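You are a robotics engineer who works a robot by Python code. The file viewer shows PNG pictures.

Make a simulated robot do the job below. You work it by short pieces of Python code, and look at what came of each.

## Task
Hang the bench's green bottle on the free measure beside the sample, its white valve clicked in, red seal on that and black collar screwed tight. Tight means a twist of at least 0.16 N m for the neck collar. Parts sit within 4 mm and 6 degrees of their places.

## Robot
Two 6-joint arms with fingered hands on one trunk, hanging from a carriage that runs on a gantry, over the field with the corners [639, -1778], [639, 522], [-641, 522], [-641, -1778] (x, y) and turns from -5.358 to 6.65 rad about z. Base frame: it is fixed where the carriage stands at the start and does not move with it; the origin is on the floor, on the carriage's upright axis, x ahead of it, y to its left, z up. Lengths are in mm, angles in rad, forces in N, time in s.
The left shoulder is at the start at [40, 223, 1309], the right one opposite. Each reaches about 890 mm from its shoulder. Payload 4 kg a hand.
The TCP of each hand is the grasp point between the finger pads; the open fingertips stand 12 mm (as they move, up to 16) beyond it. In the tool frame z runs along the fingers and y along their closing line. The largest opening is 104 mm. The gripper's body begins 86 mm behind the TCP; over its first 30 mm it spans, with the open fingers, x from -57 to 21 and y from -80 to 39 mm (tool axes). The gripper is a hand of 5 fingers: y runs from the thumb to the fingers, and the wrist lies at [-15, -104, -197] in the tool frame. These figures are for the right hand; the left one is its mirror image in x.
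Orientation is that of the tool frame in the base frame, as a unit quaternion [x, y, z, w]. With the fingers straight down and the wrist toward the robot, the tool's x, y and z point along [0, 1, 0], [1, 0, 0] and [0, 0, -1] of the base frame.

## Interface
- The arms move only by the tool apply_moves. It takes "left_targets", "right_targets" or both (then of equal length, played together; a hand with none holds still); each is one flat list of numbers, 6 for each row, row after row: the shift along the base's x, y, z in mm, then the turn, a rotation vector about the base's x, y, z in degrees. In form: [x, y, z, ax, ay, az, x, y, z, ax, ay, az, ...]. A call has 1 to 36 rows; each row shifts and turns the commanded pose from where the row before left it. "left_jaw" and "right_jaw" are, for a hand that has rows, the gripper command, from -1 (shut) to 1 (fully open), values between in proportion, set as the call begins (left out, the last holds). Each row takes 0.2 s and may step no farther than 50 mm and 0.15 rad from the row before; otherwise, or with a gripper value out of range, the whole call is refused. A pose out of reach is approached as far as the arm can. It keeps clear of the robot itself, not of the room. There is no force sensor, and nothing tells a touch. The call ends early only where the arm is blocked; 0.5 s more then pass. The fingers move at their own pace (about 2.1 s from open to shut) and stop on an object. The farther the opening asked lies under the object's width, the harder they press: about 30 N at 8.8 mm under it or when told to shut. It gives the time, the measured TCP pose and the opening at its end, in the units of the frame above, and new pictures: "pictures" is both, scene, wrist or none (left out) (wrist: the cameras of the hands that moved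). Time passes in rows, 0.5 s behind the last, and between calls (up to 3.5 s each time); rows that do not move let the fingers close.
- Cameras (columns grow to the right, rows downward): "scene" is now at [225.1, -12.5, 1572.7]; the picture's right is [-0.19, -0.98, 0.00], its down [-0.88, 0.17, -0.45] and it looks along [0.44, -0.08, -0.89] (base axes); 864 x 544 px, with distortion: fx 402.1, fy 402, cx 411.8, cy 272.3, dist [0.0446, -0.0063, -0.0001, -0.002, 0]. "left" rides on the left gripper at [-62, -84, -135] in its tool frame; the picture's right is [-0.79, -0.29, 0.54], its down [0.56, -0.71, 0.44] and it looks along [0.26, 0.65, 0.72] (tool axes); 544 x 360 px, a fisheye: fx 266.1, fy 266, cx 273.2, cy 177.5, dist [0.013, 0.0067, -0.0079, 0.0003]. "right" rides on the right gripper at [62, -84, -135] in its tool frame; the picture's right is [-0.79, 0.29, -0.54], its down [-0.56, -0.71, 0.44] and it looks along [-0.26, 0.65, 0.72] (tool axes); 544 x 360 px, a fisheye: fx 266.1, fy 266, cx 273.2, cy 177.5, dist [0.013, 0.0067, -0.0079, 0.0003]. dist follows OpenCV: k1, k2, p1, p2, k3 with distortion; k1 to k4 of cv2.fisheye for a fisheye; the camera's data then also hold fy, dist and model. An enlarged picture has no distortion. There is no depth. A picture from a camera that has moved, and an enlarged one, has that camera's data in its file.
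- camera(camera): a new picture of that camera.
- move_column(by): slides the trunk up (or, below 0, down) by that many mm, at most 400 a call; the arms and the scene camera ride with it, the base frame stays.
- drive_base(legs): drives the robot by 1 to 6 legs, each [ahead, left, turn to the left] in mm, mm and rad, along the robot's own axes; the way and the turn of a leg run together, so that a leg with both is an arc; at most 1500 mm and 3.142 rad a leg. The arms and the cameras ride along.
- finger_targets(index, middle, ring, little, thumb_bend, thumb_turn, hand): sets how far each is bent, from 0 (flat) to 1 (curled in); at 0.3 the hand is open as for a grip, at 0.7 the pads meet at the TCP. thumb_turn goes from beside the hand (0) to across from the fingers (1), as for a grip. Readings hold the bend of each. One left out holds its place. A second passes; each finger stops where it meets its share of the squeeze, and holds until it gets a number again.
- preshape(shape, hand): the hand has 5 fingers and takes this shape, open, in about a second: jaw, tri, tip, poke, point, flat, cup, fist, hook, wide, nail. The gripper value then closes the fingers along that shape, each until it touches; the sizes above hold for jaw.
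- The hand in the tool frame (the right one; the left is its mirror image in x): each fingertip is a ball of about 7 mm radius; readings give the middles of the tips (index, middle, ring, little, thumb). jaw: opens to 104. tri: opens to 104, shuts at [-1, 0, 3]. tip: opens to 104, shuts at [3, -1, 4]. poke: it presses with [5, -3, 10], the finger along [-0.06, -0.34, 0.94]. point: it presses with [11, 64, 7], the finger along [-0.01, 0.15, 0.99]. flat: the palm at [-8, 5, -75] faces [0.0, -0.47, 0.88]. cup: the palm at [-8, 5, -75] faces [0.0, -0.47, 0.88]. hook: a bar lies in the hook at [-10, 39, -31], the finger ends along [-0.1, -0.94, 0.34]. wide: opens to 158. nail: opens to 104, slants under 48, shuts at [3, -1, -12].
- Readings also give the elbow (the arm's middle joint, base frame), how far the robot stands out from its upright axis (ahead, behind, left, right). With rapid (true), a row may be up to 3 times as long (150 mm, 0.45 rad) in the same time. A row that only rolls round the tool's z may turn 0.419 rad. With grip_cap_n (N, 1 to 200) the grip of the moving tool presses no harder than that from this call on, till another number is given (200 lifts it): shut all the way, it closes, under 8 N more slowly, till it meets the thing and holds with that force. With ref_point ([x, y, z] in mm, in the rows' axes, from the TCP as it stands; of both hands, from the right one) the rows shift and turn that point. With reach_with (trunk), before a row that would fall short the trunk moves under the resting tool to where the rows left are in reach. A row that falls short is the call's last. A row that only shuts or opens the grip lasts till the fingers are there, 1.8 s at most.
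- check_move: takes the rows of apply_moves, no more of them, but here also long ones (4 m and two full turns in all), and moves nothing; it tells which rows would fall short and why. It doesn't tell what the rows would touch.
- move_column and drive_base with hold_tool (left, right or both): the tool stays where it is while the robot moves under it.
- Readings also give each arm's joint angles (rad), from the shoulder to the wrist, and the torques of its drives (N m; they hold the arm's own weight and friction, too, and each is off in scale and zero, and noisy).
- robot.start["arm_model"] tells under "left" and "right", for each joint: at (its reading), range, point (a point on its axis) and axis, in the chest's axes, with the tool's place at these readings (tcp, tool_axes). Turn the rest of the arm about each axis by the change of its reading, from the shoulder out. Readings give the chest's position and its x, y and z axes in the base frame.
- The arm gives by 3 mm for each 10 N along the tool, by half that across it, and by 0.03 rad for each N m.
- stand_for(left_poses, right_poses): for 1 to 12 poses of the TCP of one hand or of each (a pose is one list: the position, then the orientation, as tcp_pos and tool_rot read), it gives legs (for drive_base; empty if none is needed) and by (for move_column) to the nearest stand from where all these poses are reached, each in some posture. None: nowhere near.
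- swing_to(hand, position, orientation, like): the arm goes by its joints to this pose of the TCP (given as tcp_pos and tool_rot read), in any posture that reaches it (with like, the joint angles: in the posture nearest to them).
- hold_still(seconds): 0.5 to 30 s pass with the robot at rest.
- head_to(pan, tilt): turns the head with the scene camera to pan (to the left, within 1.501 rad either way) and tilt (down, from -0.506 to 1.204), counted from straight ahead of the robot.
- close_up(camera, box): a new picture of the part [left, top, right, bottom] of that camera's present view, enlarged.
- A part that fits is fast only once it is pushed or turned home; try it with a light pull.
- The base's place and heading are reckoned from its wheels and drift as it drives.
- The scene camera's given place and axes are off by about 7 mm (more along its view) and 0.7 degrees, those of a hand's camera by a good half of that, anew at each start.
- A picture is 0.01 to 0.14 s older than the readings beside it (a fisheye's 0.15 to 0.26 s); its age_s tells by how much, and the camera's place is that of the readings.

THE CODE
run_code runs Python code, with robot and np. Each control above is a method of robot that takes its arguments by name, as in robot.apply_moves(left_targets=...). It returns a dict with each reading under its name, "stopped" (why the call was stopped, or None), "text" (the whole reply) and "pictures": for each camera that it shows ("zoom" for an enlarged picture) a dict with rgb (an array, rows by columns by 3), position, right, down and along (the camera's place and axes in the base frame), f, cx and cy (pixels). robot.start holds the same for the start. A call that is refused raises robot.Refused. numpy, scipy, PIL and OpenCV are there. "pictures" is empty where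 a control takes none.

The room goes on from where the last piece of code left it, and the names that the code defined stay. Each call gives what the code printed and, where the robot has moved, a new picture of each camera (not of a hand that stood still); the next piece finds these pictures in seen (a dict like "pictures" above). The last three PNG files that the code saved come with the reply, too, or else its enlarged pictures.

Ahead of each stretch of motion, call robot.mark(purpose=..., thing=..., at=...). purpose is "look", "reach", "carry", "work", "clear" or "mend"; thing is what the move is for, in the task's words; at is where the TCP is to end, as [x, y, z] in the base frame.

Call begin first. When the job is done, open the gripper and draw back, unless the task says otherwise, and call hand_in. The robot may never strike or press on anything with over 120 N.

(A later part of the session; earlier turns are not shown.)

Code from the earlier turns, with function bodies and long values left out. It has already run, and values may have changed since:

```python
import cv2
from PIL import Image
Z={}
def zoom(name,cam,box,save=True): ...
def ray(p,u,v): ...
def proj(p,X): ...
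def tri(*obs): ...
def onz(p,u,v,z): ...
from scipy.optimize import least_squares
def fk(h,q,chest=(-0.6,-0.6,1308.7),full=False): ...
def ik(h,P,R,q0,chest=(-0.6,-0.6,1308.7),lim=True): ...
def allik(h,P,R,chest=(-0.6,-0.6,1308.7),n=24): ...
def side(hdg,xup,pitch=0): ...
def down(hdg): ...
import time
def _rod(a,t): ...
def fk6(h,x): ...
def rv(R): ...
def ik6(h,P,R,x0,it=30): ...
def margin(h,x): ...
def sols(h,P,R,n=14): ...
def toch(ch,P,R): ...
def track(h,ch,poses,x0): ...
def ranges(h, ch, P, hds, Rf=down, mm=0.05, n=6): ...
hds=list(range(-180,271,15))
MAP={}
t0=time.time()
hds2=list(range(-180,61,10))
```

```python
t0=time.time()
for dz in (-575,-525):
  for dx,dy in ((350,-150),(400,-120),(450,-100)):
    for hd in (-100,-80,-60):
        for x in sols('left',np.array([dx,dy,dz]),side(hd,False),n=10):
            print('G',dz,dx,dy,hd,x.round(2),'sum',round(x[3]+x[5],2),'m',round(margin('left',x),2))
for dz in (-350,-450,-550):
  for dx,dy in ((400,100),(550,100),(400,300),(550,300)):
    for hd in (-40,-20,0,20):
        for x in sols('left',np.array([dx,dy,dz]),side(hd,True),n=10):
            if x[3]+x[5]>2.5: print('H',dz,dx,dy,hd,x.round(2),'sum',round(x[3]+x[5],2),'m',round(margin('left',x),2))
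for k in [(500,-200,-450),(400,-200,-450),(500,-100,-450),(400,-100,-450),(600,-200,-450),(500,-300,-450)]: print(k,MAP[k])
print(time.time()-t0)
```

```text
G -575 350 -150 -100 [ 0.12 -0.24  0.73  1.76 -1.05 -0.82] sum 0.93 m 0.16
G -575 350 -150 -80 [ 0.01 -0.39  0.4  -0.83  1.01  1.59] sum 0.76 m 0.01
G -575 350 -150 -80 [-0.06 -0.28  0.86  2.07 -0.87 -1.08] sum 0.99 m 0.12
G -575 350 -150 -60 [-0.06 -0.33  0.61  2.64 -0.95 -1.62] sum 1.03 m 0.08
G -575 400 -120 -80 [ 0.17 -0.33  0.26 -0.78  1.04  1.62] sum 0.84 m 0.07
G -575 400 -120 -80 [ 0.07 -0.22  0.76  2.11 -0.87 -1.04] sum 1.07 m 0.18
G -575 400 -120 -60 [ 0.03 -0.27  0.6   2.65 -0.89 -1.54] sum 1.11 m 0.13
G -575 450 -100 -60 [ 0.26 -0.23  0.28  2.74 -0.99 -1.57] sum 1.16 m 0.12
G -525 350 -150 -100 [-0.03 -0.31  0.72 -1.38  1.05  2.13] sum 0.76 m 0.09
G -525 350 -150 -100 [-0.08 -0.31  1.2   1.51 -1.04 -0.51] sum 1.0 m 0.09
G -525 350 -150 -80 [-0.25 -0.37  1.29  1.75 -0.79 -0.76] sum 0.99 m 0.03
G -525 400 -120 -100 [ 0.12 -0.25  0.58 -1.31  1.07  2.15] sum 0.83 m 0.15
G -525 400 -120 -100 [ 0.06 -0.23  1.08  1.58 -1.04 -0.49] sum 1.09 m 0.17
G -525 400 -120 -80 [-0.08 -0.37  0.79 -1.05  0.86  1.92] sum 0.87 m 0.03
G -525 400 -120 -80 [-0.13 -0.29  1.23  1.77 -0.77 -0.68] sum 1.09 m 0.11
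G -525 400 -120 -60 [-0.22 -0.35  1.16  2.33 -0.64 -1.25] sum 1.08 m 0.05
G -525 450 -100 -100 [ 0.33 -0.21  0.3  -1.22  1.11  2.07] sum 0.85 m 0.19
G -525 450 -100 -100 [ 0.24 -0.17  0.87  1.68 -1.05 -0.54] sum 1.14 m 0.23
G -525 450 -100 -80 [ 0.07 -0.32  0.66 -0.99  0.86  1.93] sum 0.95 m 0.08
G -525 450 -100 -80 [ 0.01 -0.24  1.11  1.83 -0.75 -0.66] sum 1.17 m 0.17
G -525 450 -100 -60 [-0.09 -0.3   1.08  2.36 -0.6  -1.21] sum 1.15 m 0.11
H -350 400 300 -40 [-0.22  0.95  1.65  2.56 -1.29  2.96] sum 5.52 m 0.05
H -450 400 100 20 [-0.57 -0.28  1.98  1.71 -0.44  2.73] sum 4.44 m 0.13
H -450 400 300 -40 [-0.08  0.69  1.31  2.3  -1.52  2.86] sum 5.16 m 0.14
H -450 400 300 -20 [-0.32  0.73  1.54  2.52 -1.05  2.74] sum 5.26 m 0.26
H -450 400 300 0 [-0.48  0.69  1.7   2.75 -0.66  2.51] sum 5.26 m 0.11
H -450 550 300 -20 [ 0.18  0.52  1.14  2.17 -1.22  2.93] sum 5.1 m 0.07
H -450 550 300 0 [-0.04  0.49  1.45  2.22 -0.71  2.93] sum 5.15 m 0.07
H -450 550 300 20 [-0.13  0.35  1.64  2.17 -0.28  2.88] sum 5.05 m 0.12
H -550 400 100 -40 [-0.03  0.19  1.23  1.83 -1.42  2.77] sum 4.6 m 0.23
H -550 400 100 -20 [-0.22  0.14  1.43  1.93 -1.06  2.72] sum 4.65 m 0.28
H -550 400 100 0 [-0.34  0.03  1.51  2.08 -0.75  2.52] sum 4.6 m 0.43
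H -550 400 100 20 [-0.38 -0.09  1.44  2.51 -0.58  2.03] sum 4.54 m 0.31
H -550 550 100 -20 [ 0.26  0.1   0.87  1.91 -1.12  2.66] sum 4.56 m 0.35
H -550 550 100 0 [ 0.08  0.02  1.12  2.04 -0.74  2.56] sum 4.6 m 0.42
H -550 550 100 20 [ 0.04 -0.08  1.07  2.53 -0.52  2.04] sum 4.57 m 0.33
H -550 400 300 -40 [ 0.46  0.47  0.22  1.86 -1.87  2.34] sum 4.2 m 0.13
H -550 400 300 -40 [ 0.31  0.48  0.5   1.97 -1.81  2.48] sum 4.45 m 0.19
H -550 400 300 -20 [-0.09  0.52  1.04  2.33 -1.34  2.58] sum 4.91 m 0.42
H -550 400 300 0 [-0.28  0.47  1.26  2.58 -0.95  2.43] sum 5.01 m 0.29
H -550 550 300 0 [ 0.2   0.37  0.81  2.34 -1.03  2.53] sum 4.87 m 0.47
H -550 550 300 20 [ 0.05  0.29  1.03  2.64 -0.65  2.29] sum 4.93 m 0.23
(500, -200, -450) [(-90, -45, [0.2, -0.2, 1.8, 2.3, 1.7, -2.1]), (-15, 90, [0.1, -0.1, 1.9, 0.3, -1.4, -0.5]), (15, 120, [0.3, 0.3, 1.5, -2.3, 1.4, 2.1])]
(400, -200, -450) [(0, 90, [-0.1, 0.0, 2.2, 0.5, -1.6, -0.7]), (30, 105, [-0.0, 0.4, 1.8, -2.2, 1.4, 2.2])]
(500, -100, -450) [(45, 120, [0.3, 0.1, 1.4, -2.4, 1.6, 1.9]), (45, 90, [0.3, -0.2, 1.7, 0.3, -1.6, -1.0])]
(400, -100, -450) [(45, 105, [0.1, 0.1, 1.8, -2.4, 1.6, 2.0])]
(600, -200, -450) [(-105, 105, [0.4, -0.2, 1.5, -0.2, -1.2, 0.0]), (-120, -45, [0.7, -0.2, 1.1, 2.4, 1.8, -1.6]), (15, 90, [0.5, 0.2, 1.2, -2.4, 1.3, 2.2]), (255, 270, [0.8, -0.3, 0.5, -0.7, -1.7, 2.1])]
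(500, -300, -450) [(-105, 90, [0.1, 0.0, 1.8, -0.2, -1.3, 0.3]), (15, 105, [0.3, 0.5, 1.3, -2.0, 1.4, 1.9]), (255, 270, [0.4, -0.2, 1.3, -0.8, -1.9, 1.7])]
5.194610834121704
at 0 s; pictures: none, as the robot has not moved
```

```python
def downl(hd,lean=0,pitch=0):
    return down(hd)@_rod((0,1,0),np.radians(lean))@_rod((1,0,0),np.radians(pitch))
def rng(h,P,Rf,h0,x0,mm=0.06,step=5):
    x,e=ik6(h,P,Rf(h0),x0,40)
    if e>0.5 or margin(h,x)<mm: return None
    out=[]
    for sg in (-1,1):
        y=x;a=h0
        while abs(a-h0)<250:
            y2,e=ik6(h,P,Rf(a+sg*step),y,15)
            if e>0.5 or margin(h,y2)<mm or np.abs(y2-y).max()>0.4: break
            a+=sg*step;y=y2
        out.append(a)
    return out
t0=time.time()
for cz in (1450,1500,1550):
  for dx in (350,420,490):
    for dy in (-120,-160,-200):
        best=(-1,None)
        for hd in range(-130,-40,10):
            R=side(hd,False);x,e=ik6('left',np.array([dx,dy,950-cz])+15*R[:,2],R,[0,-0.25,1.0,1.8,-0.9,-0.7],40)
            if e<0.5 and margin('left',x)>best[0]: best=(round(margin('left',x),2),hd,round(x[2],2))
        P=np.array([dx,dy,1072-cz])
        print(cz,dx,dy,'L',best,'R',[(l,rng('right',P,lambda a:downl(a,l),75,[0.3,0.1,1.4,-2.4,1.6,1.9]),rng('right',P,lambda a:downl(a,l),60,[0.3,-0.2,1.7,0.3,-1.6,-1.0])) for l in (-15,0,15)])
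print(time.time()-t0)
```

```text
1450 350 -120 L (0.14, -130, np.float64(1.0)) R [(-15, [50, 115], None), (0, [30, 90], None), (15, [35, 75], None)]
1450 350 -160 L (0.08, -130, np.float64(0.89)) R [(-15, [40, 120], None), (0, [35, 95], None), (15, [35, 80], None)]
1450 350 -200 L (0.03, -130, np.float64(0.72)) R [(-15, [30, 125], None), (0, [40, 100], [50, 80]), (15, [35, 85], [25, 70])]
1450 420 -120 L (0.18, -120, np.float64(0.79)) R [(-15, [50, 115], None), (0, [30, 95], [55, 60]), (15, [30, 80], None)]
1450 420 -160 L (0.12, -120, np.float64(0.62)) R [(-15, [40, 115], [55, 85]), (0, [25, 95], [30, 65]), (15, [30, 80], None)]
1450 420 -200 L (0.04, -110, np.float64(0.76)) R [(-15, [30, 120], [35, 100]), (0, [30, 100], [10, 75]), (15, [30, 80], [-15, 65])]
1450 490 -120 L (0.18, -100, np.float64(0.77)) R [(-15, [50, 115], None), (0, [30, 100], [40, 70]), (15, [25, 85], [10, 60])]
1450 490 -160 L (0.13, -100, np.float64(0.54)) R [(-15, [40, 120], [45, 95]), (0, [20, 100], [20, 75]), (15, [25, 85], [-5, 65])]
1450 490 -200 L (0.06, -90, np.float64(0.53)) R [(-15, [35, 120], [25, 100]), (0, [25, 100], [-5, 75]), (15, [25, 85], [-25, 65])]
1500 350 -120 L (0.18, -120, np.float64(0.72)) R [(-15, [50, 120], None), (0, [30, 100], None), (15, [30, 85], [25, 60])]
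1500 350 -160 L (0.13, -120, np.float64(0.46)) R [(-15, [40, 125], [60, 100]), (0, [25, 105], [35, 75]), (15, [30, 90], [5, 65])]
1500 350 -200 L (0.07, -110, np.float64(0.6)) R [(-15, [35, 130], [40, 110]), (0, [30, 110], [15, 90]), (15, [30, 90], [-15, 75])]
1500 420 -120 L (0.19, -100, np.float64(0.68)) R [(-15, [50, 125], None), (0, [30, 105], [50, 80]), (15, [25, 90], [20, 65])]
1500 420 -160 L (0.11, -90, np.float64(0.67)) R [(-15, [40, 125], [50, 100]), (0, [20, 105], [25, 80]), (15, [25, 90], [0, 70])]
1500 420 -200 L (-1, None) R [(-15, [35, 125], [30, 110]), (0, [25, 105], [5, 85]), (15, [25, 90], [-20, 70])]
1500 490 -120 L (-1, None) R [(-15, [50, 130], [60, 105]), (0, [30, 110], [35, 90]), (15, [20, 100], [5, 75])]
1500 490 -160 L (-1, None) R [(-15, [40, 125], [40, 105]), (0, [20, 110], [15, 90]), (15, [20, 95], [-10, 75])]
1500 490 -200 L (-1, None) R [(-15, [35, 125], [20, 110]), (0, [20, 110], [-10, 90]), (15, [20, 95], [-30, 75])]
1550 350 -120 L (0.19, -80, np.float64(0.4)) R [(-15, [50, 130], None), (0, [30, 110], [55, 90]), (15, [20, 95], [20, 75])]
1550 350 -160 L (-1, None) R [(-15, [40, 135], [55, 110]), (0, [20, 115], [30, 90]), (15, [25, 95], [0, 75])]
1550 350 -200 L (-1, None) R [(-15, [35, 135], [35, 115]), (0, [25, 115], [5, 95]), (15, [25, 95], [-20, 80])]
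1550 420 -120 L (-1, None) R [(-15, [50, 135], None), (0, [30, 115], [40, 95]), (15, [20, 100], [10, 80])]
1550 420 -160 L (-1, None) R [(-15, [40, 135], [45, 115]), (0, [20, 115], [20, 95]), (15, [20, 100], [-10, 80])]
1550 420 -200 L (-1, None) R [(-15, [35, 135], [25, 115]), (0, [20, 115], [-5, 95]), (15, [20, 100], [-30, 80])]
1550 490 -120 L (-1, None) R [(-15, [50, 140], [55, 120]), (0, [30, 130], [30, 105]), (15, [15, 130], [0, 95])]
1550 490 -160 L (-1, None) R [(-15, [40, 140], [35, 120]), (0, [20, 125], [5, 105]), (15, [15, 120], [-20, 90])]
1550 490 -200 L (-1, None) R [(-15, [35, 140], [10, 120]), (0, [15, 125], [-20, 100]), (15, [15, 115], [-40, 90])]
5.350715160369873
at 0 s; pictures: none, as the robot has not moved
```

```python
import os
CUR={k:v for k,v in robot.start['pictures'].items()}
STAND=[0]; RD={0:robot.start}
def look(name,cam,X,size):
    # enlarged picture about a 3D point; size = width of the box in px of the full view
    p=CUR[cam];u,v=proj(p,X)[0];H,W=p['rgb'].shape[:2]
    w=size;h=size*(544/864 if cam=='scene' else 1)
    box=[int(max(0,u-w/2)),int(max(0,v-h/2)),int(min(W,u+w/2)),int(min(H,v+h/2))]
    z=robot.close_up(camera=cam,box=box)['pictures']['zoom'];z['cam']=cam;z['stand']=STAND[0];Z[name]=z
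    return z
def sheet(names,fn,cols=3,h=544):
    ims=[]
    for n in names:
        a=(Z[n]['rgb'] if isinstance(n,str) else n).copy()
        if a.shape[0]!=h: a=cv2.resize(a,None,fx=h/a.shape[0],fy=h/a.shape[0],interpolation=cv2.INTER_CUBIC)
        if isinstance(n,str): cv2.putText(a,n,(5,20),0,0.6,(255,255,0),1)
        ims.append(a)
    rows=[np.hstack(ims[i:i+cols]) for i in range(0,len(ims),cols)];W=max(r.shape[1] for r in rows)
    Image.fromarray(np.vstack([np.pad(r,((0,0),(0,W-r.shape[1]),(0,0))) for r in rows])).save(fn)
for k,p in Z.items(): p['cam']={'s':'scene','r':'right','l':'left'}[k[0]];p['stand']=0
look('l0_mouth','left',(478,-217,1068),34);look('l0_valve','left',(462,-341,818),24);look('l0_collar','left',(625,-331,803),36)
look('l0_spike','left',(650,25,995),50);look('r0_collar','right',(625,-331,800),40);look('r0_bottle','right',(478,-217,930),100)
look('r0_fork','right',(680,25,1220),90);look('r0_stop','right',(650,140,1200),120);look('s0_fork','scene',(680,25,1220),144);look('s0_spike','scene',(650,25,990),100)
look('s0_bottle','scene',(478,-217,930),190);look('l0_fork','left',(680,25,1220),110)
sheet(['l0_mouth','l0_valve','l0_collar','l0_spike','r0_collar','r0_bottle'],'a.png')
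sheet(['r0_fork','r0_stop','l0_fork'],'b.png')
sheet(['s0_fork','s0_spike','s0_bottle'],'c.png',cols=2)
```

```text
at 0 s; pictures: a.png, b.png, c.png
```

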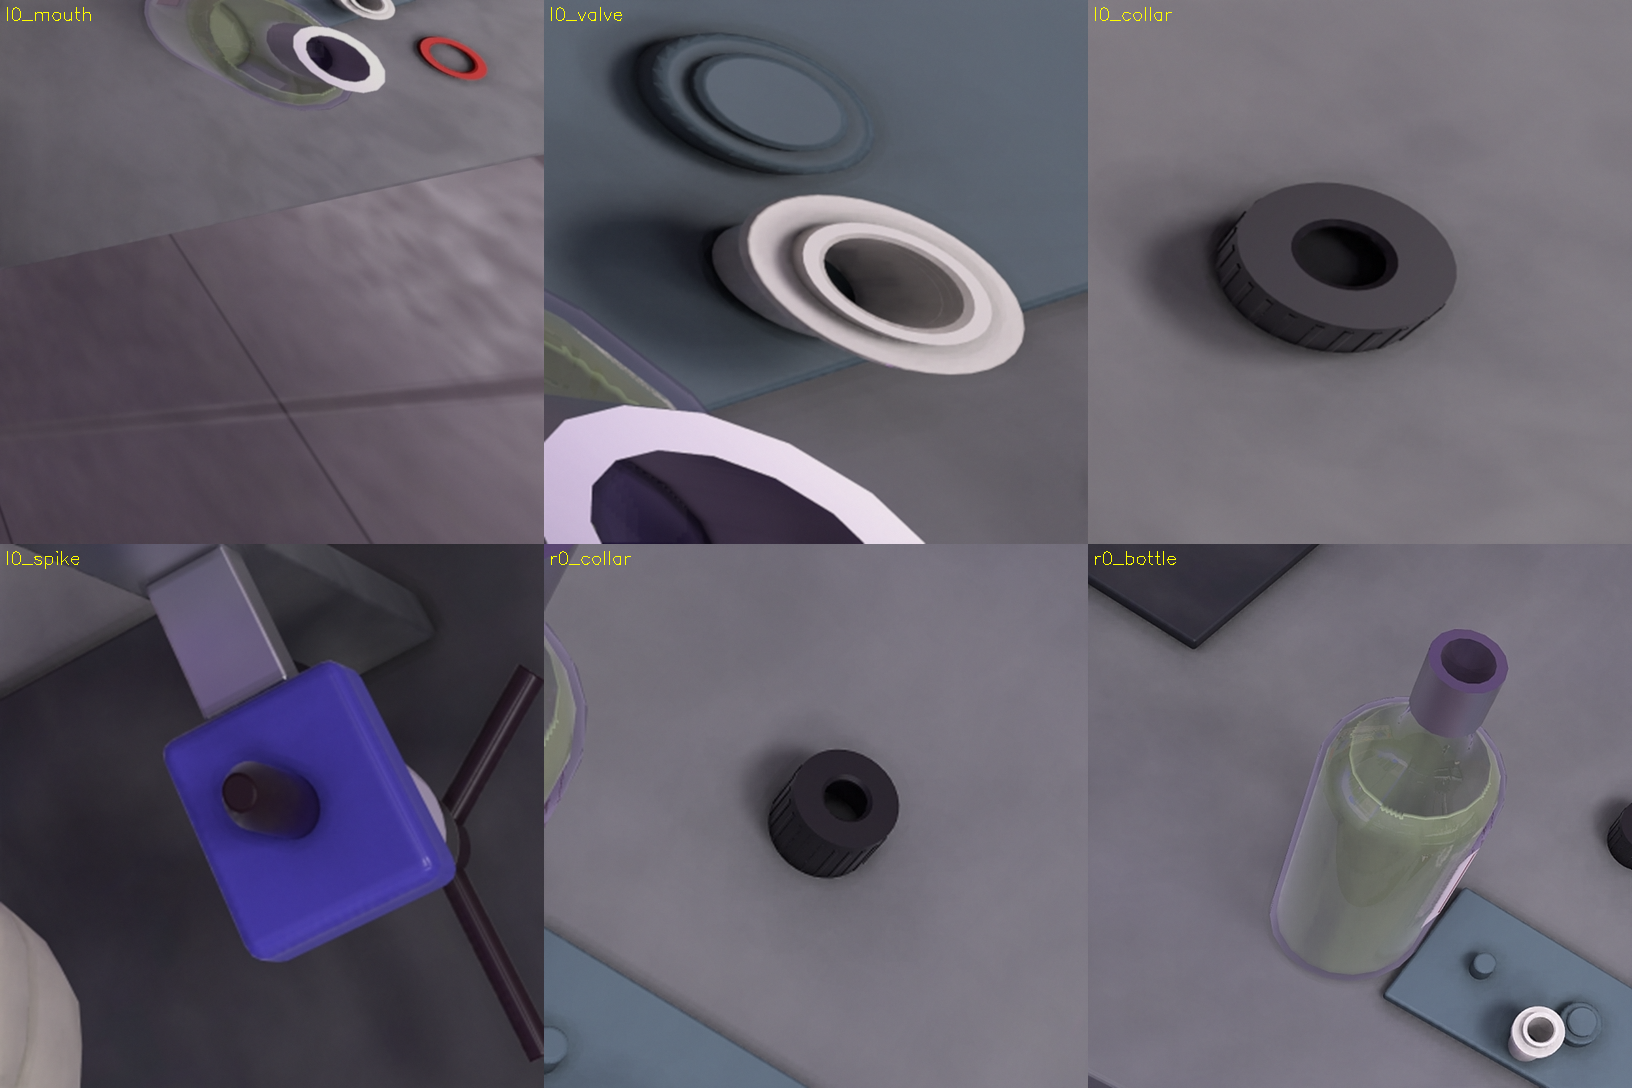

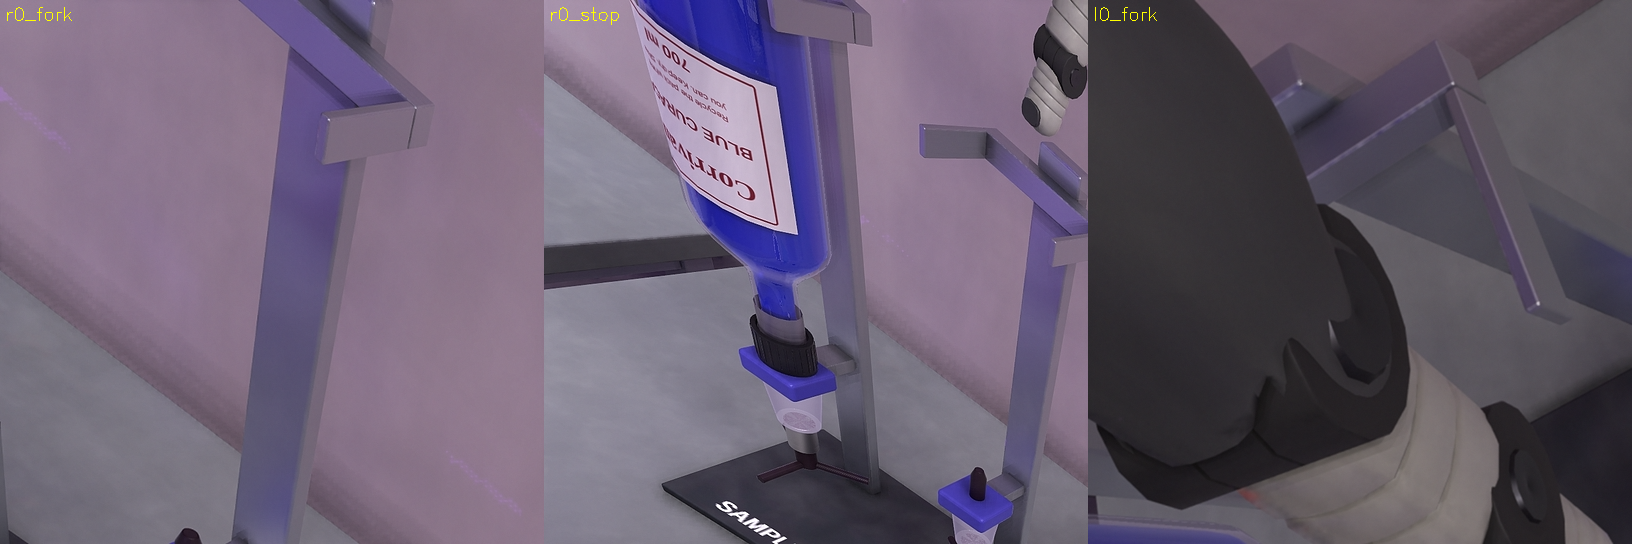

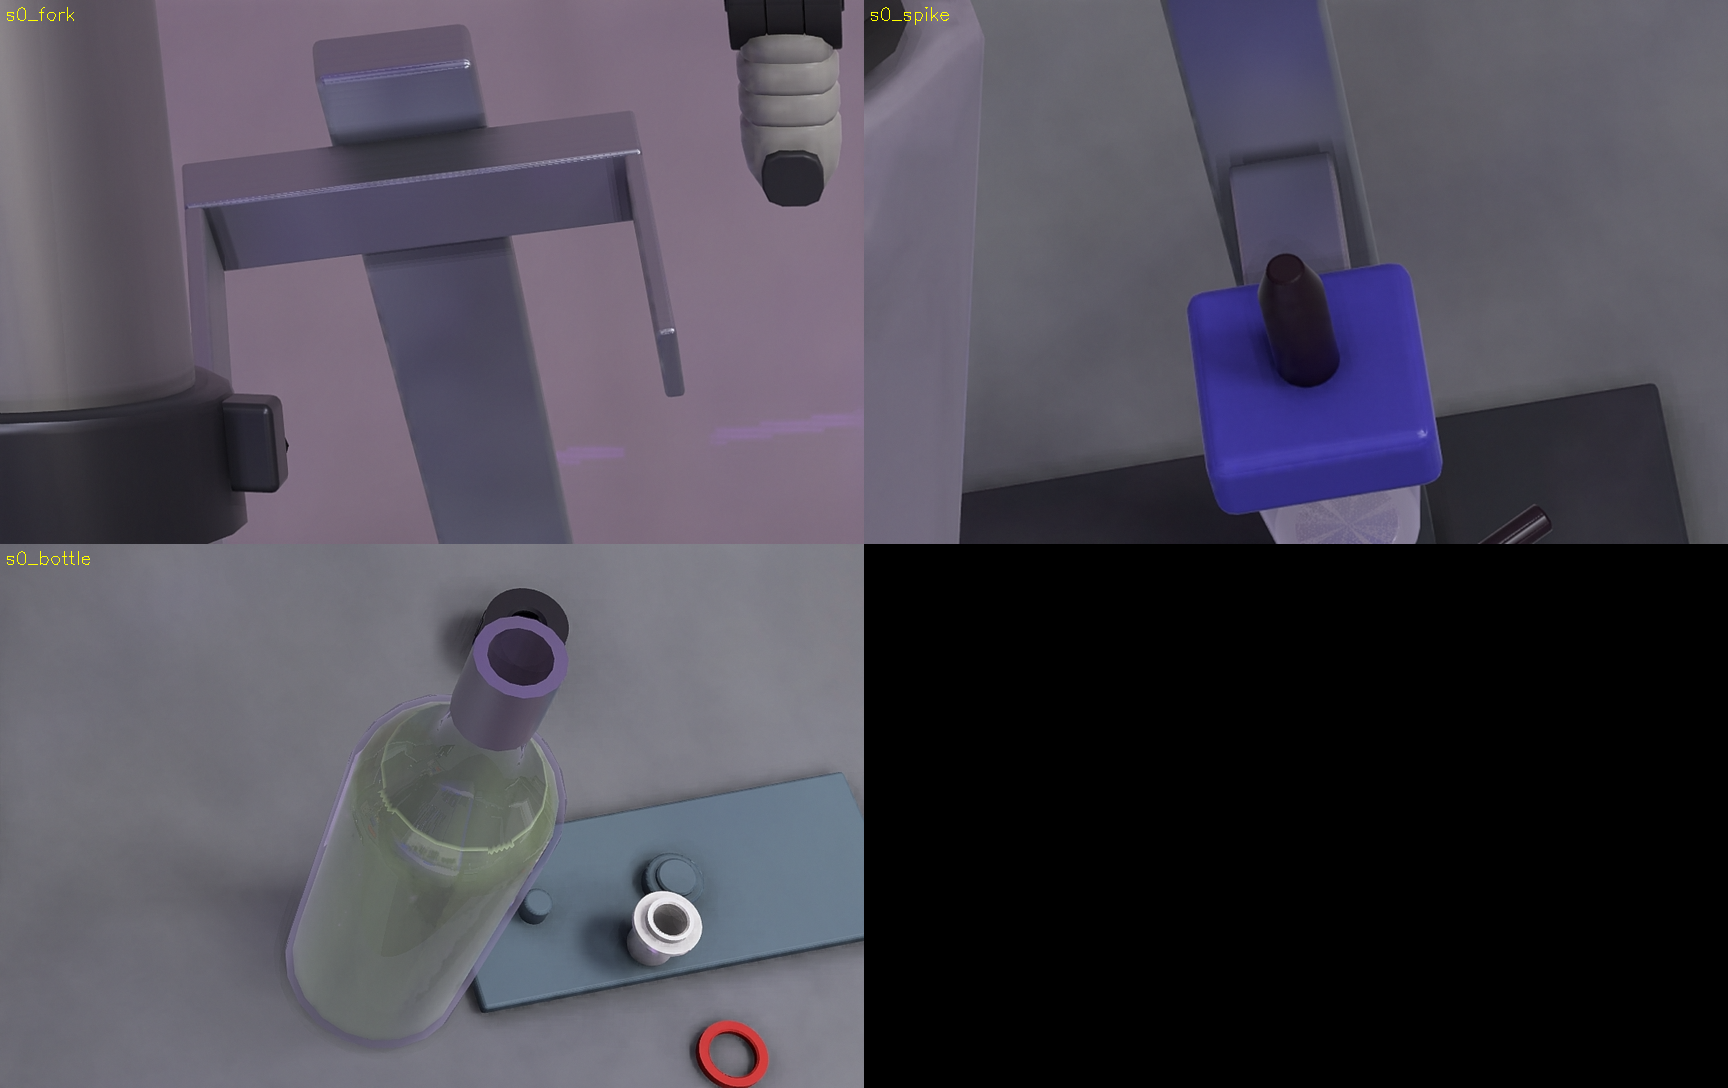

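```python
from scipy import ndimage as ndi
def basis(n):
    n=np.array(n,float);n/=np.linalg.norm(n);a=np.array([0,-1.,0]) if abs(n[1])<0.9 else np.array([1.,0,0])
    e1=a-n*(a@n);e1/=np.linalg.norm(e1);return e1,np.cross(e1,n),n   # picture right, picture down
def rect(p,C,half,N=500,n=(0,0,1)):
    e1,e2,_=basis(n);g=(np.arange(N)-(N-1)/2)*2*half/N
    X=np.array(C,float)+g[None,:,None]*e1+g[:,None,None]*e2
    uv=proj(p,X.reshape(-1,3)).reshape(N,N,2).astype(np.float32)
    return cv2.remap(p['rgb'],uv[...,0],uv[...,1],cv2.INTER_CUBIC)
def circ(p,C,r,search=12,rtol=0.08,arc=(0,360),n=(0,0,1),pol=0,band=0.7,chan=None):
    half=r*1.3+search+2;N=int(min(700,2*half/0.1));s=2*half/N;e1,e2,_=basis(n)
    im=rect(p,C,half,N,n);f=im.astype(np.float32)
    if chan is not None: f=(f@np.array(chan,np.float32))[...,None]
    else: f=np.sqrt(f+4)*16
    sg=max(1.0,0.15/s)
    gx=np.stack([ndi.gaussian_filter(f[...,i],sg,order=(0,1)) for i in range(f.shape[2])],-1);gy=np.stack([ndi.gaussian_filter(f[...,i],sg,order=(1,0)) for i in range(f.shape[2])],-1)
    arcs=arc if isinstance(arc,list) else [arc]
    th=np.radians(np.concatenate([np.arange(a,b,3) for a,b in arcs]));cs,sn=np.cos(th),np.sin(th)
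    def g(x,y,c,s_):
        xi=np.clip(np.rint(x).astype(int),0,N-1);yi=np.clip(np.rint(y).astype(int),0,N-1)
        d=gx[yi,xi]*c[...,None]+gy[yi,xi]*s_[...,None]
        return np.linalg.norm(d,axis=-1) if pol==0 else np.maximum(0,-pol*d.mean(-1))
    c0=(N-1)/2;o=np.arange(-search,search+.01,0.3)/s;best=(-1,)
    OX,OY=np.meshgrid(o,o)
    for rr in np.arange(r*(1-rtol),r*(1+rtol)+1e-6,0.2)/s:
        sc=np.sqrt(g(c0+OX[...,None]+rr*cs[::2],c0+OY[...,None]+rr*sn[::2],cs[::2],sn[::2])).mean(-1)
        i=np.unravel_index(sc.argmax(),sc.shape)
        if sc[i]>best[0]: best=(sc[i],c0+OX[i],c0+OY[i],rr)
    x=np.array(best[1:])
    for it in range(2):
        t=np.arange(-band,band+1e-6,0.03)/s;X=x[0]+(x[2]+t[None])*cs[:,None];Y=x[1]+(x[2]+t[None])*sn[:,None]
        d=np.stack([ndi.map_coordinates(gx[...,i],[Y,X],order=1)*cs[:,None]+ndi.map_coordinates(gy[...,i],[Y,X],order=1)*sn[:,None] for i in range(f.shape[2])],-1)
        m=np.linalg.norm(d,axis=-1) if pol==0 else -pol*d.mean(-1)
        j=m.argmax(1);ii=np.arange(len(j));ok=(j>0)&(j<len(t)-1)&(m[ii,j]>0.2*np.median(m[ii,j]))
        E=np.c_[X[ii,j],Y[ii,j]][ok]
        so=least_squares(lambda a:(np.hypot(E[:,0]-a[0],E[:,1]-a[1])-a[2])*s,x,loss='soft_l1',f_scale=0.15);x=so.x
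    Cw=np.array(C,float)+(x[0]-c0)*s*e1+(x[1]-c0)*s*e2
    Ew=np.array(C,float)+(E[:,:1]-c0)*s*e1+(E[:,1:]-c0)*s*e2
    v=im.copy()
    for e in E: cv2.circle(v,(int(round(e[0])),int(round(e[1]))),1,(0,255,0),-1)
    cv2.drawMarker(v,(int(x[0]),int(x[1])),(255,255,0),0,10,1)
    return dict(C=Cw,r=x[2]*s,rms=float(np.sqrt(np.mean(so.fun**2))),n=len(E),uv=proj(p,Cw)[0],ang=x[2]*s/np.linalg.norm(Cw-p['position']),vis=v,E=proj(p,Ew))
OBS=[]  # (feature, picture name, uv, ang or None, sigma px)
def addc(feat,pn,C,r,add=True,**k):
    o=circ(Z[pn],C,r,**k);print(feat,pn,o['C'].round(2),'r %.2f rms %.2f n %d'%(o['r'],o['rms'],o['n']))
    if add:
        OBS[:]=[q for q in OBS if not(q[0]==feat and q[1]==pn)];OBS.append((feat,pn,o['uv'],o['ang'],0.7))
    cv2.putText(o['vis'],feat+' '+pn,(5,25),0,0.8,(255,255,0),2)
    return o
V=[]
for pn in ('s_neck','r_neck','l_neck'): V.append(addc('mouth_o',pn,(478,-217,1067),15)['vis'])
for pn in ('s_neck','r_neck','l_neck'): V.append(addc('mouth_i',pn,(478,-217,1067),10.5)['vis'])
for pn in ('s_valve','r_valve','l0_valve'): V.append(addc('flange',pn,(461,-340,817),14.5)['vis'])
for pn in ('s_valve','r_valve','l_neck'): V.append(addc('seal_o',pn,(407,-362,785),14.5,chan=(1,-1,0),pol=1)['vis'])
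for pn in ('r0_collar','l0_collar'): V.append(addc('collar',pn,(625,-331,807),18.5)['vis'])
sheet(V,'a.png',cols=5,h=380)
```

```text
mouth_o s_neck [ 472.78 -215.7  1067.  ] r 14.75 rms 0.13 n 119
mouth_o r_neck [ 484.69 -217.46 1067.  ] r 15.16 rms 0.12 n 114
mouth_o l_neck [ 480.63 -217.41 1067.  ] r 15.13 rms 0.10 n 120
mouth_i s_neck [ 472.75 -215.72 1067.  ] r 10.35 rms 0.08 n 120
mouth_i r_neck [ 484.72 -217.45 1067.  ] r 10.65 rms 0.07 n 120
mouth_i l_neck [ 480.59 -217.48 1067.  ] r 10.21 rms 0.12 n 120
flange s_valve [ 455.47 -338.81  817.  ] r 14.73 rms 0.09 n 118
flange r_valve [ 467.31 -340.79  817.  ] r 15.09 rms 0.13 n 112
flange l0_valve [ 462.07 -342.49  817.  ] r 14.88 rms 0.04 n 120
seal_o s_valve [ 401.02 -360.1   785.  ] r 15.02 rms 0.06 n 120
seal_o r_valve [ 411.75 -362.03  785.  ] r 15.33 rms 0.08 n 117
seal_o l_neck [ 408.05 -363.59  785.  ] r 15.41 rms 0.25 n 119
collar r0_collar [ 615.2  -330.46  807.  ] r 19.62 rms 0.25 n 76
collar l0_collar [ 623.28 -324.23  807.  ] r 19.55 rms 0.24 n 75
at 0 s; pictures: a.png
```

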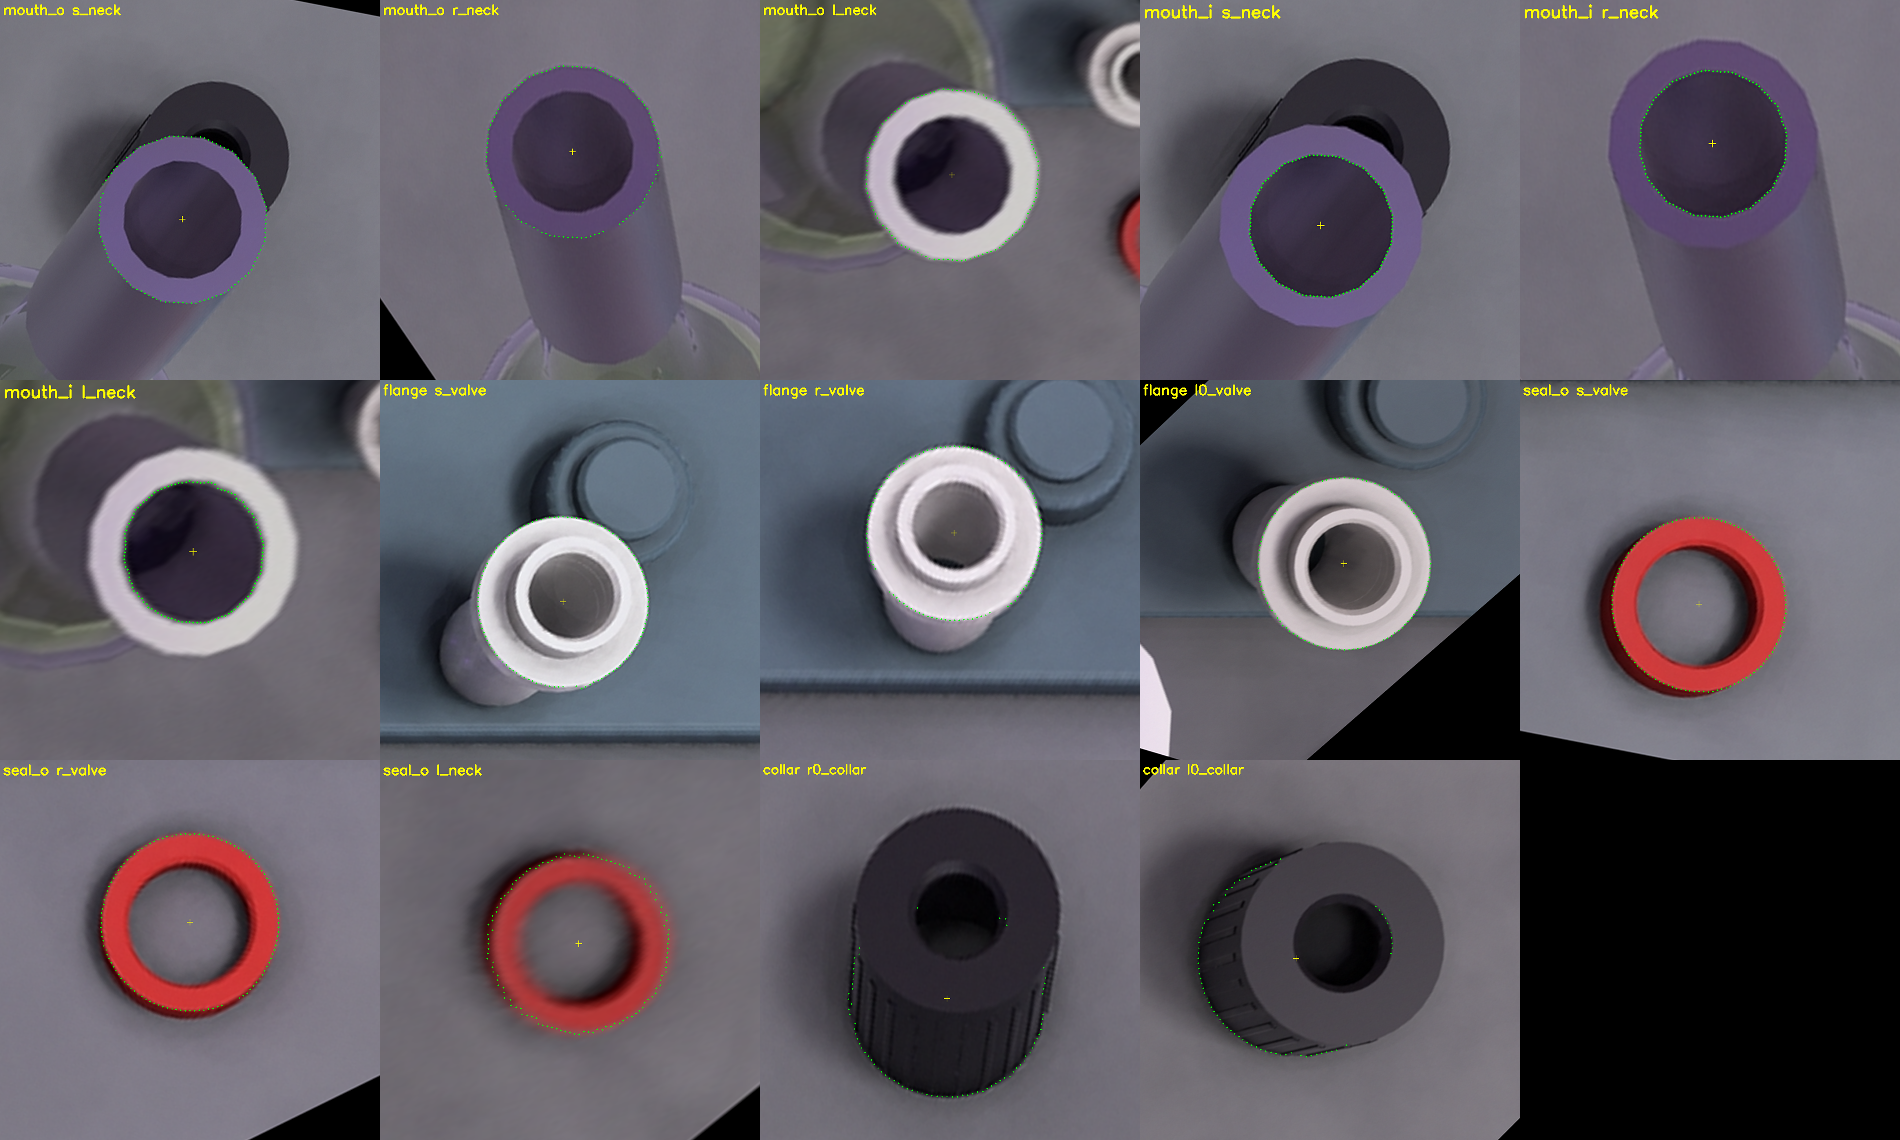

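```python
V=[]
V.append(addc('collar','r0_collar',(630,-332,807),18.3,search=3)['vis']);V.append(addc('collar','l0_collar',(626,-333,807),18.3,search=3)['vis'])
V.append(addc('collar','s_neck',(619,-329,807),18.3,search=3,arc=(180,370),rtol=0.02)['vis'])
for pn,C in (('s_valve',(456.5,-340.3,817)),('r_valve',(469,-341,817)),('l0_valve',(461.6,-344,817))): V.append(addc('stub',pn,C,10,search=1.5,rtol=0.05)['vis'])
sheet(V,'a.png',cols=6,h=320)
def addp(feat,pn,u,v,s=1.5):
    OBS[:]=[q for q in OBS if not(q[0]==feat and q[1]==pn)];OBS.append((feat,pn,np.array([u,v],float),None,s))
OBS[:]=[q for q in OBS if not(q[0]=='mouth_i' or (q[0]=='seal_o' and q[1]=='l_neck'))]
addp('seal_o','l_neck',476,178.3,1.0)
for f,l in dict(spike=[('s0_spike',421,268),('r_meas',264,133),('l0_spike',239,248)],forktip=[('s0_fork',668,331),('r0_fork',324,118),('l0_fork',444,308)],
  forkback=[('s0_fork',638,152),('r0_fork',416,101),('l0_fork',365,87)],plateFR=[('s_meas',548,515),('r0_bottle',107,101),('l_neck',135,130)],plateBR=[('s0_spike',791,384),('l_meas',413,138)],
  matFL=[('s_valve',60,349),('r0_bottle',297,451)],matFR=[('s_valve',838,200),('r_valve',508,450),('l_neck',533,106)],plateFL=[('r0_stop',119,483),('l_meas',178,508)]).items():
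    for pn,u,v in l: addp(f,pn,u,v,2.0)
EPOCH={0:0}   # stand -> drive epoch
CAL={}
def cp(p,cal=None):
    # picture with corrected pose
    cal=CAL if cal is None else cal
    q=dict(p);Rc=np.stack([p['right'],p['down'],p['along']],1).astype(float);u_,_,v_=np.linalg.svd(Rc);Rc=u_@v_
    m=cal.get(p['cam'],np.zeros(6))+cal.get((p['cam'],p['stand']),np.zeros(6))
    o=np.array(p['position'])+Rc@m[:3];a=np.linalg.norm(m[3:]);Rc=Rc@(_rod(m[3:]/a,a) if a>0 else np.eye(3))
    e=cal.get(('ep',EPOCH[p['stand']]))
    if e is not None:
        Rz=_rod((0,0,1),e[2]);o=Rz@o+np.array([e[0],e[1],0]);Rc=Rz@Rc
    q.update(position=o,right=Rc[:,0],down=Rc[:,1],along=Rc[:,2]);return q
FEAT={};RAD={};RADPRI={}
def ba(extra=None,verbose=True,refep=0):
    cnt={}
    for f,pn,*_ in OBS: cnt[f]=cnt.get(f,0)+1
    obs=[o for o in OBS if cnt[o[0]]>1]
    keys=[];x0=[];sig=[]
    for c,(a,b) in dict(scene=(6,0.009),right=(3.5,0.005),left=(3.5,0.005)).items():
        keys.append((c,6));x0+=list(CAL.get(c,np.zeros(6)));sig+=[a*.75,a*.75,a*1.1,b,b,b]
    for k in sorted({(Z[o[1]]['cam'],Z[o[1]]['stand']) for o in obs}):
        keys.append((k,6));x0+=[0]*6;sig+=[0.4]*3+[0.0012]*3
    for e in sorted({EPOCH[Z[o[1]]['stand']] for o in obs}-{refep}):
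        keys.append((('ep',e),3));x0+=[0]*3;sig+=[6,6,0.006]
    nc=len(x0);fs=sorted({o[0] for o in obs});rs=sorted({o[0] for o in obs if o[3] is not None})
    for f in fs: x0+=list(FEAT[f] if f in FEAT else tri(*[(Z[o[1]],*o[2]) for o in obs if o[0]==f])[0])
    for f in rs: x0.append(RAD.get(f,15))
    sig=np.array(sig)
    def unpack(x):
        cal={};i=0
        for k,n in keys: cal[k]=x[i:i+n];i+=n
        F={f:x[nc+3*j:nc+3*j+3] for j,f in enumerate(fs)};Rr={f:x[nc+3*len(fs)+j] for j,f in enumerate(rs)}
        return cal,F,Rr
    loc=[]
    for f,pn,uv,ang,s in obs:
        p=Z[pn];d=ray(p,*uv)[1];Rc=np.stack([p['right'],p['down'],p['along']],1);dl=Rc.T@d;dl/=np.linalg.norm(dl);e1,e2,_=basis(dl)
        loc.append((e1,e2,np.hypot(s*dl[2]**1.5/p['f'],0.00015)))
    def res(x,det=False):
        cal,F,Rr=unpack(x);out=[x[:nc]/sig];cache={};D=[]
        for (f,pn,uv,ang,s),(e1,e2,sa) in zip(obs,loc):
            p=Z[pn];k=(p['cam'],p['stand'])
            if k not in cache:
                q=cp({a:p[a] for a in('right','down','along','position','cam','stand')},cal);cache[k]=(q['position'],np.stack([q['right'],q['down'],q['along']]))
            o,Rt=cache[k];v=Rt@(F[f]-o);d=np.linalg.norm(v);r=[v@e1/d/sa,v@e2/d/sa]
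            if ang is not None: r.append((Rr[f]-ang*d)/0.1)
            out.append(r);D.append((f,pn,np.round([v@e1,v@e2]+([ang*d] if ang is not None else []),2)))
        if extra: out.append(extra(F,Rr))
        return D if det else np.concatenate(out)
    s=least_squares(res,np.array(x0,float),loss='soft_l1',f_scale=2.0,x_scale='jac',max_nfev=40)
    cal,F,Rr=unpack(s.x);CAL.clear();CAL.update(cal);FEAT.update(F);RAD.update(Rr)
    sd=np.sqrt(np.diag(np.linalg.pinv(s.jac.T@s.jac)))
    print('cost',round(s.cost,1),'n',len(s.fun)-len(s.x))
    for c in cal:
        if isinstance(c,str) or c[0]=='ep': print(c,cal[c].round(4))
    for j,f in enumerate(fs): print(f,F[f].round(2),'+-',sd[nc+3*j:nc+3*j+3].round(1),round(Rr[f],2) if f in Rr else '')
    if verbose:
        for d in res(s.x,True):
            if verbose>1 or np.abs(d[2][:2]).max()>0.7: print('   ',*d)
def ex0(F,Rr):
    return [(F['plateFR'][2]-F['plateBR'][2])/1.5,(F['plateFR'][2]-F['plateFL'][2])/1.5,(F['matFL'][2]-F['matFR'][2])/1.0,(F['forktip'][2]-F['forkback'][2])/0.7,*(F['stub'][:2]-F['flange'][:2])/0.2]
ba(ex0)
```

```text
collar r0_collar [ 632.85 -332.64  807.  ] r 20.39 rms 0.12 n 66
collar l0_collar [ 626.33 -333.52  807.  ] r 20.35 rms 0.14 n 112
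collar s_neck [ 616.63 -328.33  807.  ] r 20.28 rms 0.10 n 57
stub s_valve [ 456.81 -340.58  817.  ] r 10.01 rms 0.04 n 112
stub r_valve [ 469.02 -341.13  817.  ] r 10.24 rms 0.06 n 116
stub l0_valve [ 461.5  -343.97  817.  ] r 10.13 rms 0.03 n 120
cost 12.8 n 48
scene [-2.784 -1.204 -2.994  0.011  0.005  0.001]
right [-1.591  0.402  1.982  0.    -0.002 -0.005]
left [ 0.759 -1.256 -2.962 -0.003  0.001  0.003]
collar [ 621.78 -330.5   819.18] +- [4.6 3.5 8.7] 20.04
flange [ 460.24 -339.11  829.98] +- [3.4 3.4 8.5] 14.66
forkback [ 691.97  -22.14 1243.44] +- [4.5 2.9 4. ] 
forktip [ 637.63  -21.04 1243.1 ] +- [3.9 2.8 3.9] 
matFL [ 446.72 -258.93  799.26] +- [3.5 3.1 9.2] 
matFR [ 446.8  -458.93  799.35] +- [3.6 4.7 9.2] 
mouth_o [ 478.44 -217.9  1071.66] +- [3.  2.3 5.3] 14.9
plateBR [748.4  -55.34 801.1 ] +- [6.1 3.5 9.5] 
plateFL [569.47 287.65 801.29] +- [4.5 7.  9.5] 
plateFR [567.23 -55.97 800.96] +- [4.4 3.5 9.4] 
seal_o [ 406.34 -360.24  798.04] +- [3.3 3.7 9. ] 14.94
spike [ 648.82   24.6  1009.42] +- [4.4 3.5 6.3] 
stub [ 460.27 -339.09  834.02] +- [3.4 3.4 8.4] 9.9
    forktip r0_fork [ 0.85 -0.18]
    forkback r0_fork [-1.13  0.87]
    plateFR s_meas [ 0.22 -1.35]
    plateFR l_neck [-1.29 -1.21]
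    matFR l_neck [-1.35  0.66]
    plateFL l_meas [0.71 0.15]
at 0 s; pictures: a.png
```

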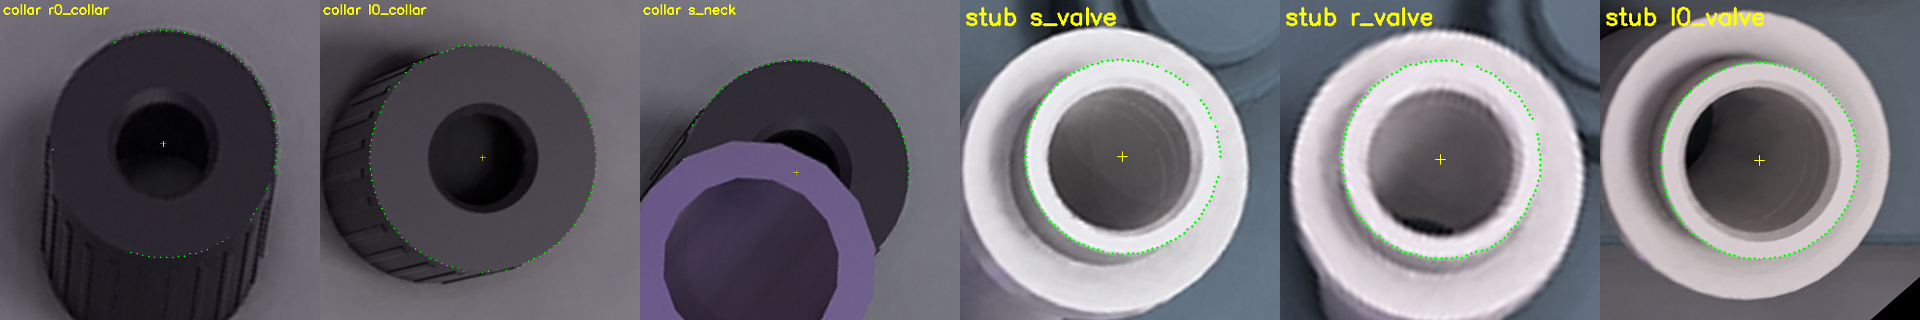

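```python
def ring(C,r,n=(0,0,1),k=72):
    e1,e2,_=basis(n);t=np.linspace(0,2*np.pi,k);return np.array(C,float)+r*(np.cos(t)[:,None]*e1+np.sin(t)[:,None]*e2)
def over(pn,curves,scale=1.5,col=None):
    p=cp(Z[pn]);im=cv2.resize(p['rgb'],None,fx=scale,fy=scale,interpolation=cv2.INTER_CUBIC)
    cols=[(0,255,0),(255,255,0),(0,255,255),(255,0,255),(255,128,0),(255,0,0)]
    for i,c in enumerate(curves):
        uv=(proj(p,c)+0.5)*scale-0.5
        if len(uv)==1: cv2.drawMarker(im,tuple(int(a) for a in uv[0]),cols[i%6],0,12,1)
        else: cv2.polylines(im,[np.int32(uv*16)],False,cols[i%6],1,cv2.LINE_AA,4)
    return im
bx,by,bz=FEAT['mouth_o']
cv_=[ring((bx,by,794),38),ring((bx,by,970),38),ring((bx,by,990),38),ring((bx,by,bz-36),15)]
sheet([over('r0_bottle',cv_),over('s0_bottle',cv_)],'a.png',h=816)
C=lambda n:cp(Z[n])
print('block top spike base',tri((C('s0_spike'),443,358),(C('l0_spike'),285,261),(C('r_meas'),261,205)))
print('fork tip low',tri((C('s0_fork'),674,394),(C('r0_fork'),323,162)))
print('fork left back',tri((C('s0_fork'),188,208),(C('r0_stop'),443,129)))
print('fork left tip',onz(C('r0_stop'),377,125,1243))
print('sample fork right tip',onz(C('r0_stop'),230,0,1243),onz(C('r0_stop'),232,36,1221))
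print('sample blue corner',onz(C('r_sample'),284,283,980),'free',onz(C('r_meas'),273,282,980))
sx,sy=FEAT['spike'][:2]
cv_=[ring((sx,sy+180,980),20),ring((sx,sy+180,1006),20),ring((sx,sy+180,1090),38),ring((sx,sy+180,1200),38)]
sheet([over('r0_stop',cv_),over('r_sample',cv_)],'b.png',h=816)
```

```text
block top spike base (array([648.9,  24.7, 978.8]), [0.3, 0.5, 0.4])
fork tip low (array([ 640.7,  -20.7, 1226.3]), [0.4, 0.4])
fork left back (array([ 696.3,   70.3, 1241.3]), [1.0, 1.0])
fork left tip [ 637.846   69.157 1243.   ]
sample fork right tip [ 635.224  154.854 1243.   ] [ 644.394  166.327 1221.   ]
sample blue corner [621.019 176.623 980.   ] free [622.893   0.321 980.   ]
at 0 s; pictures: b.png
```

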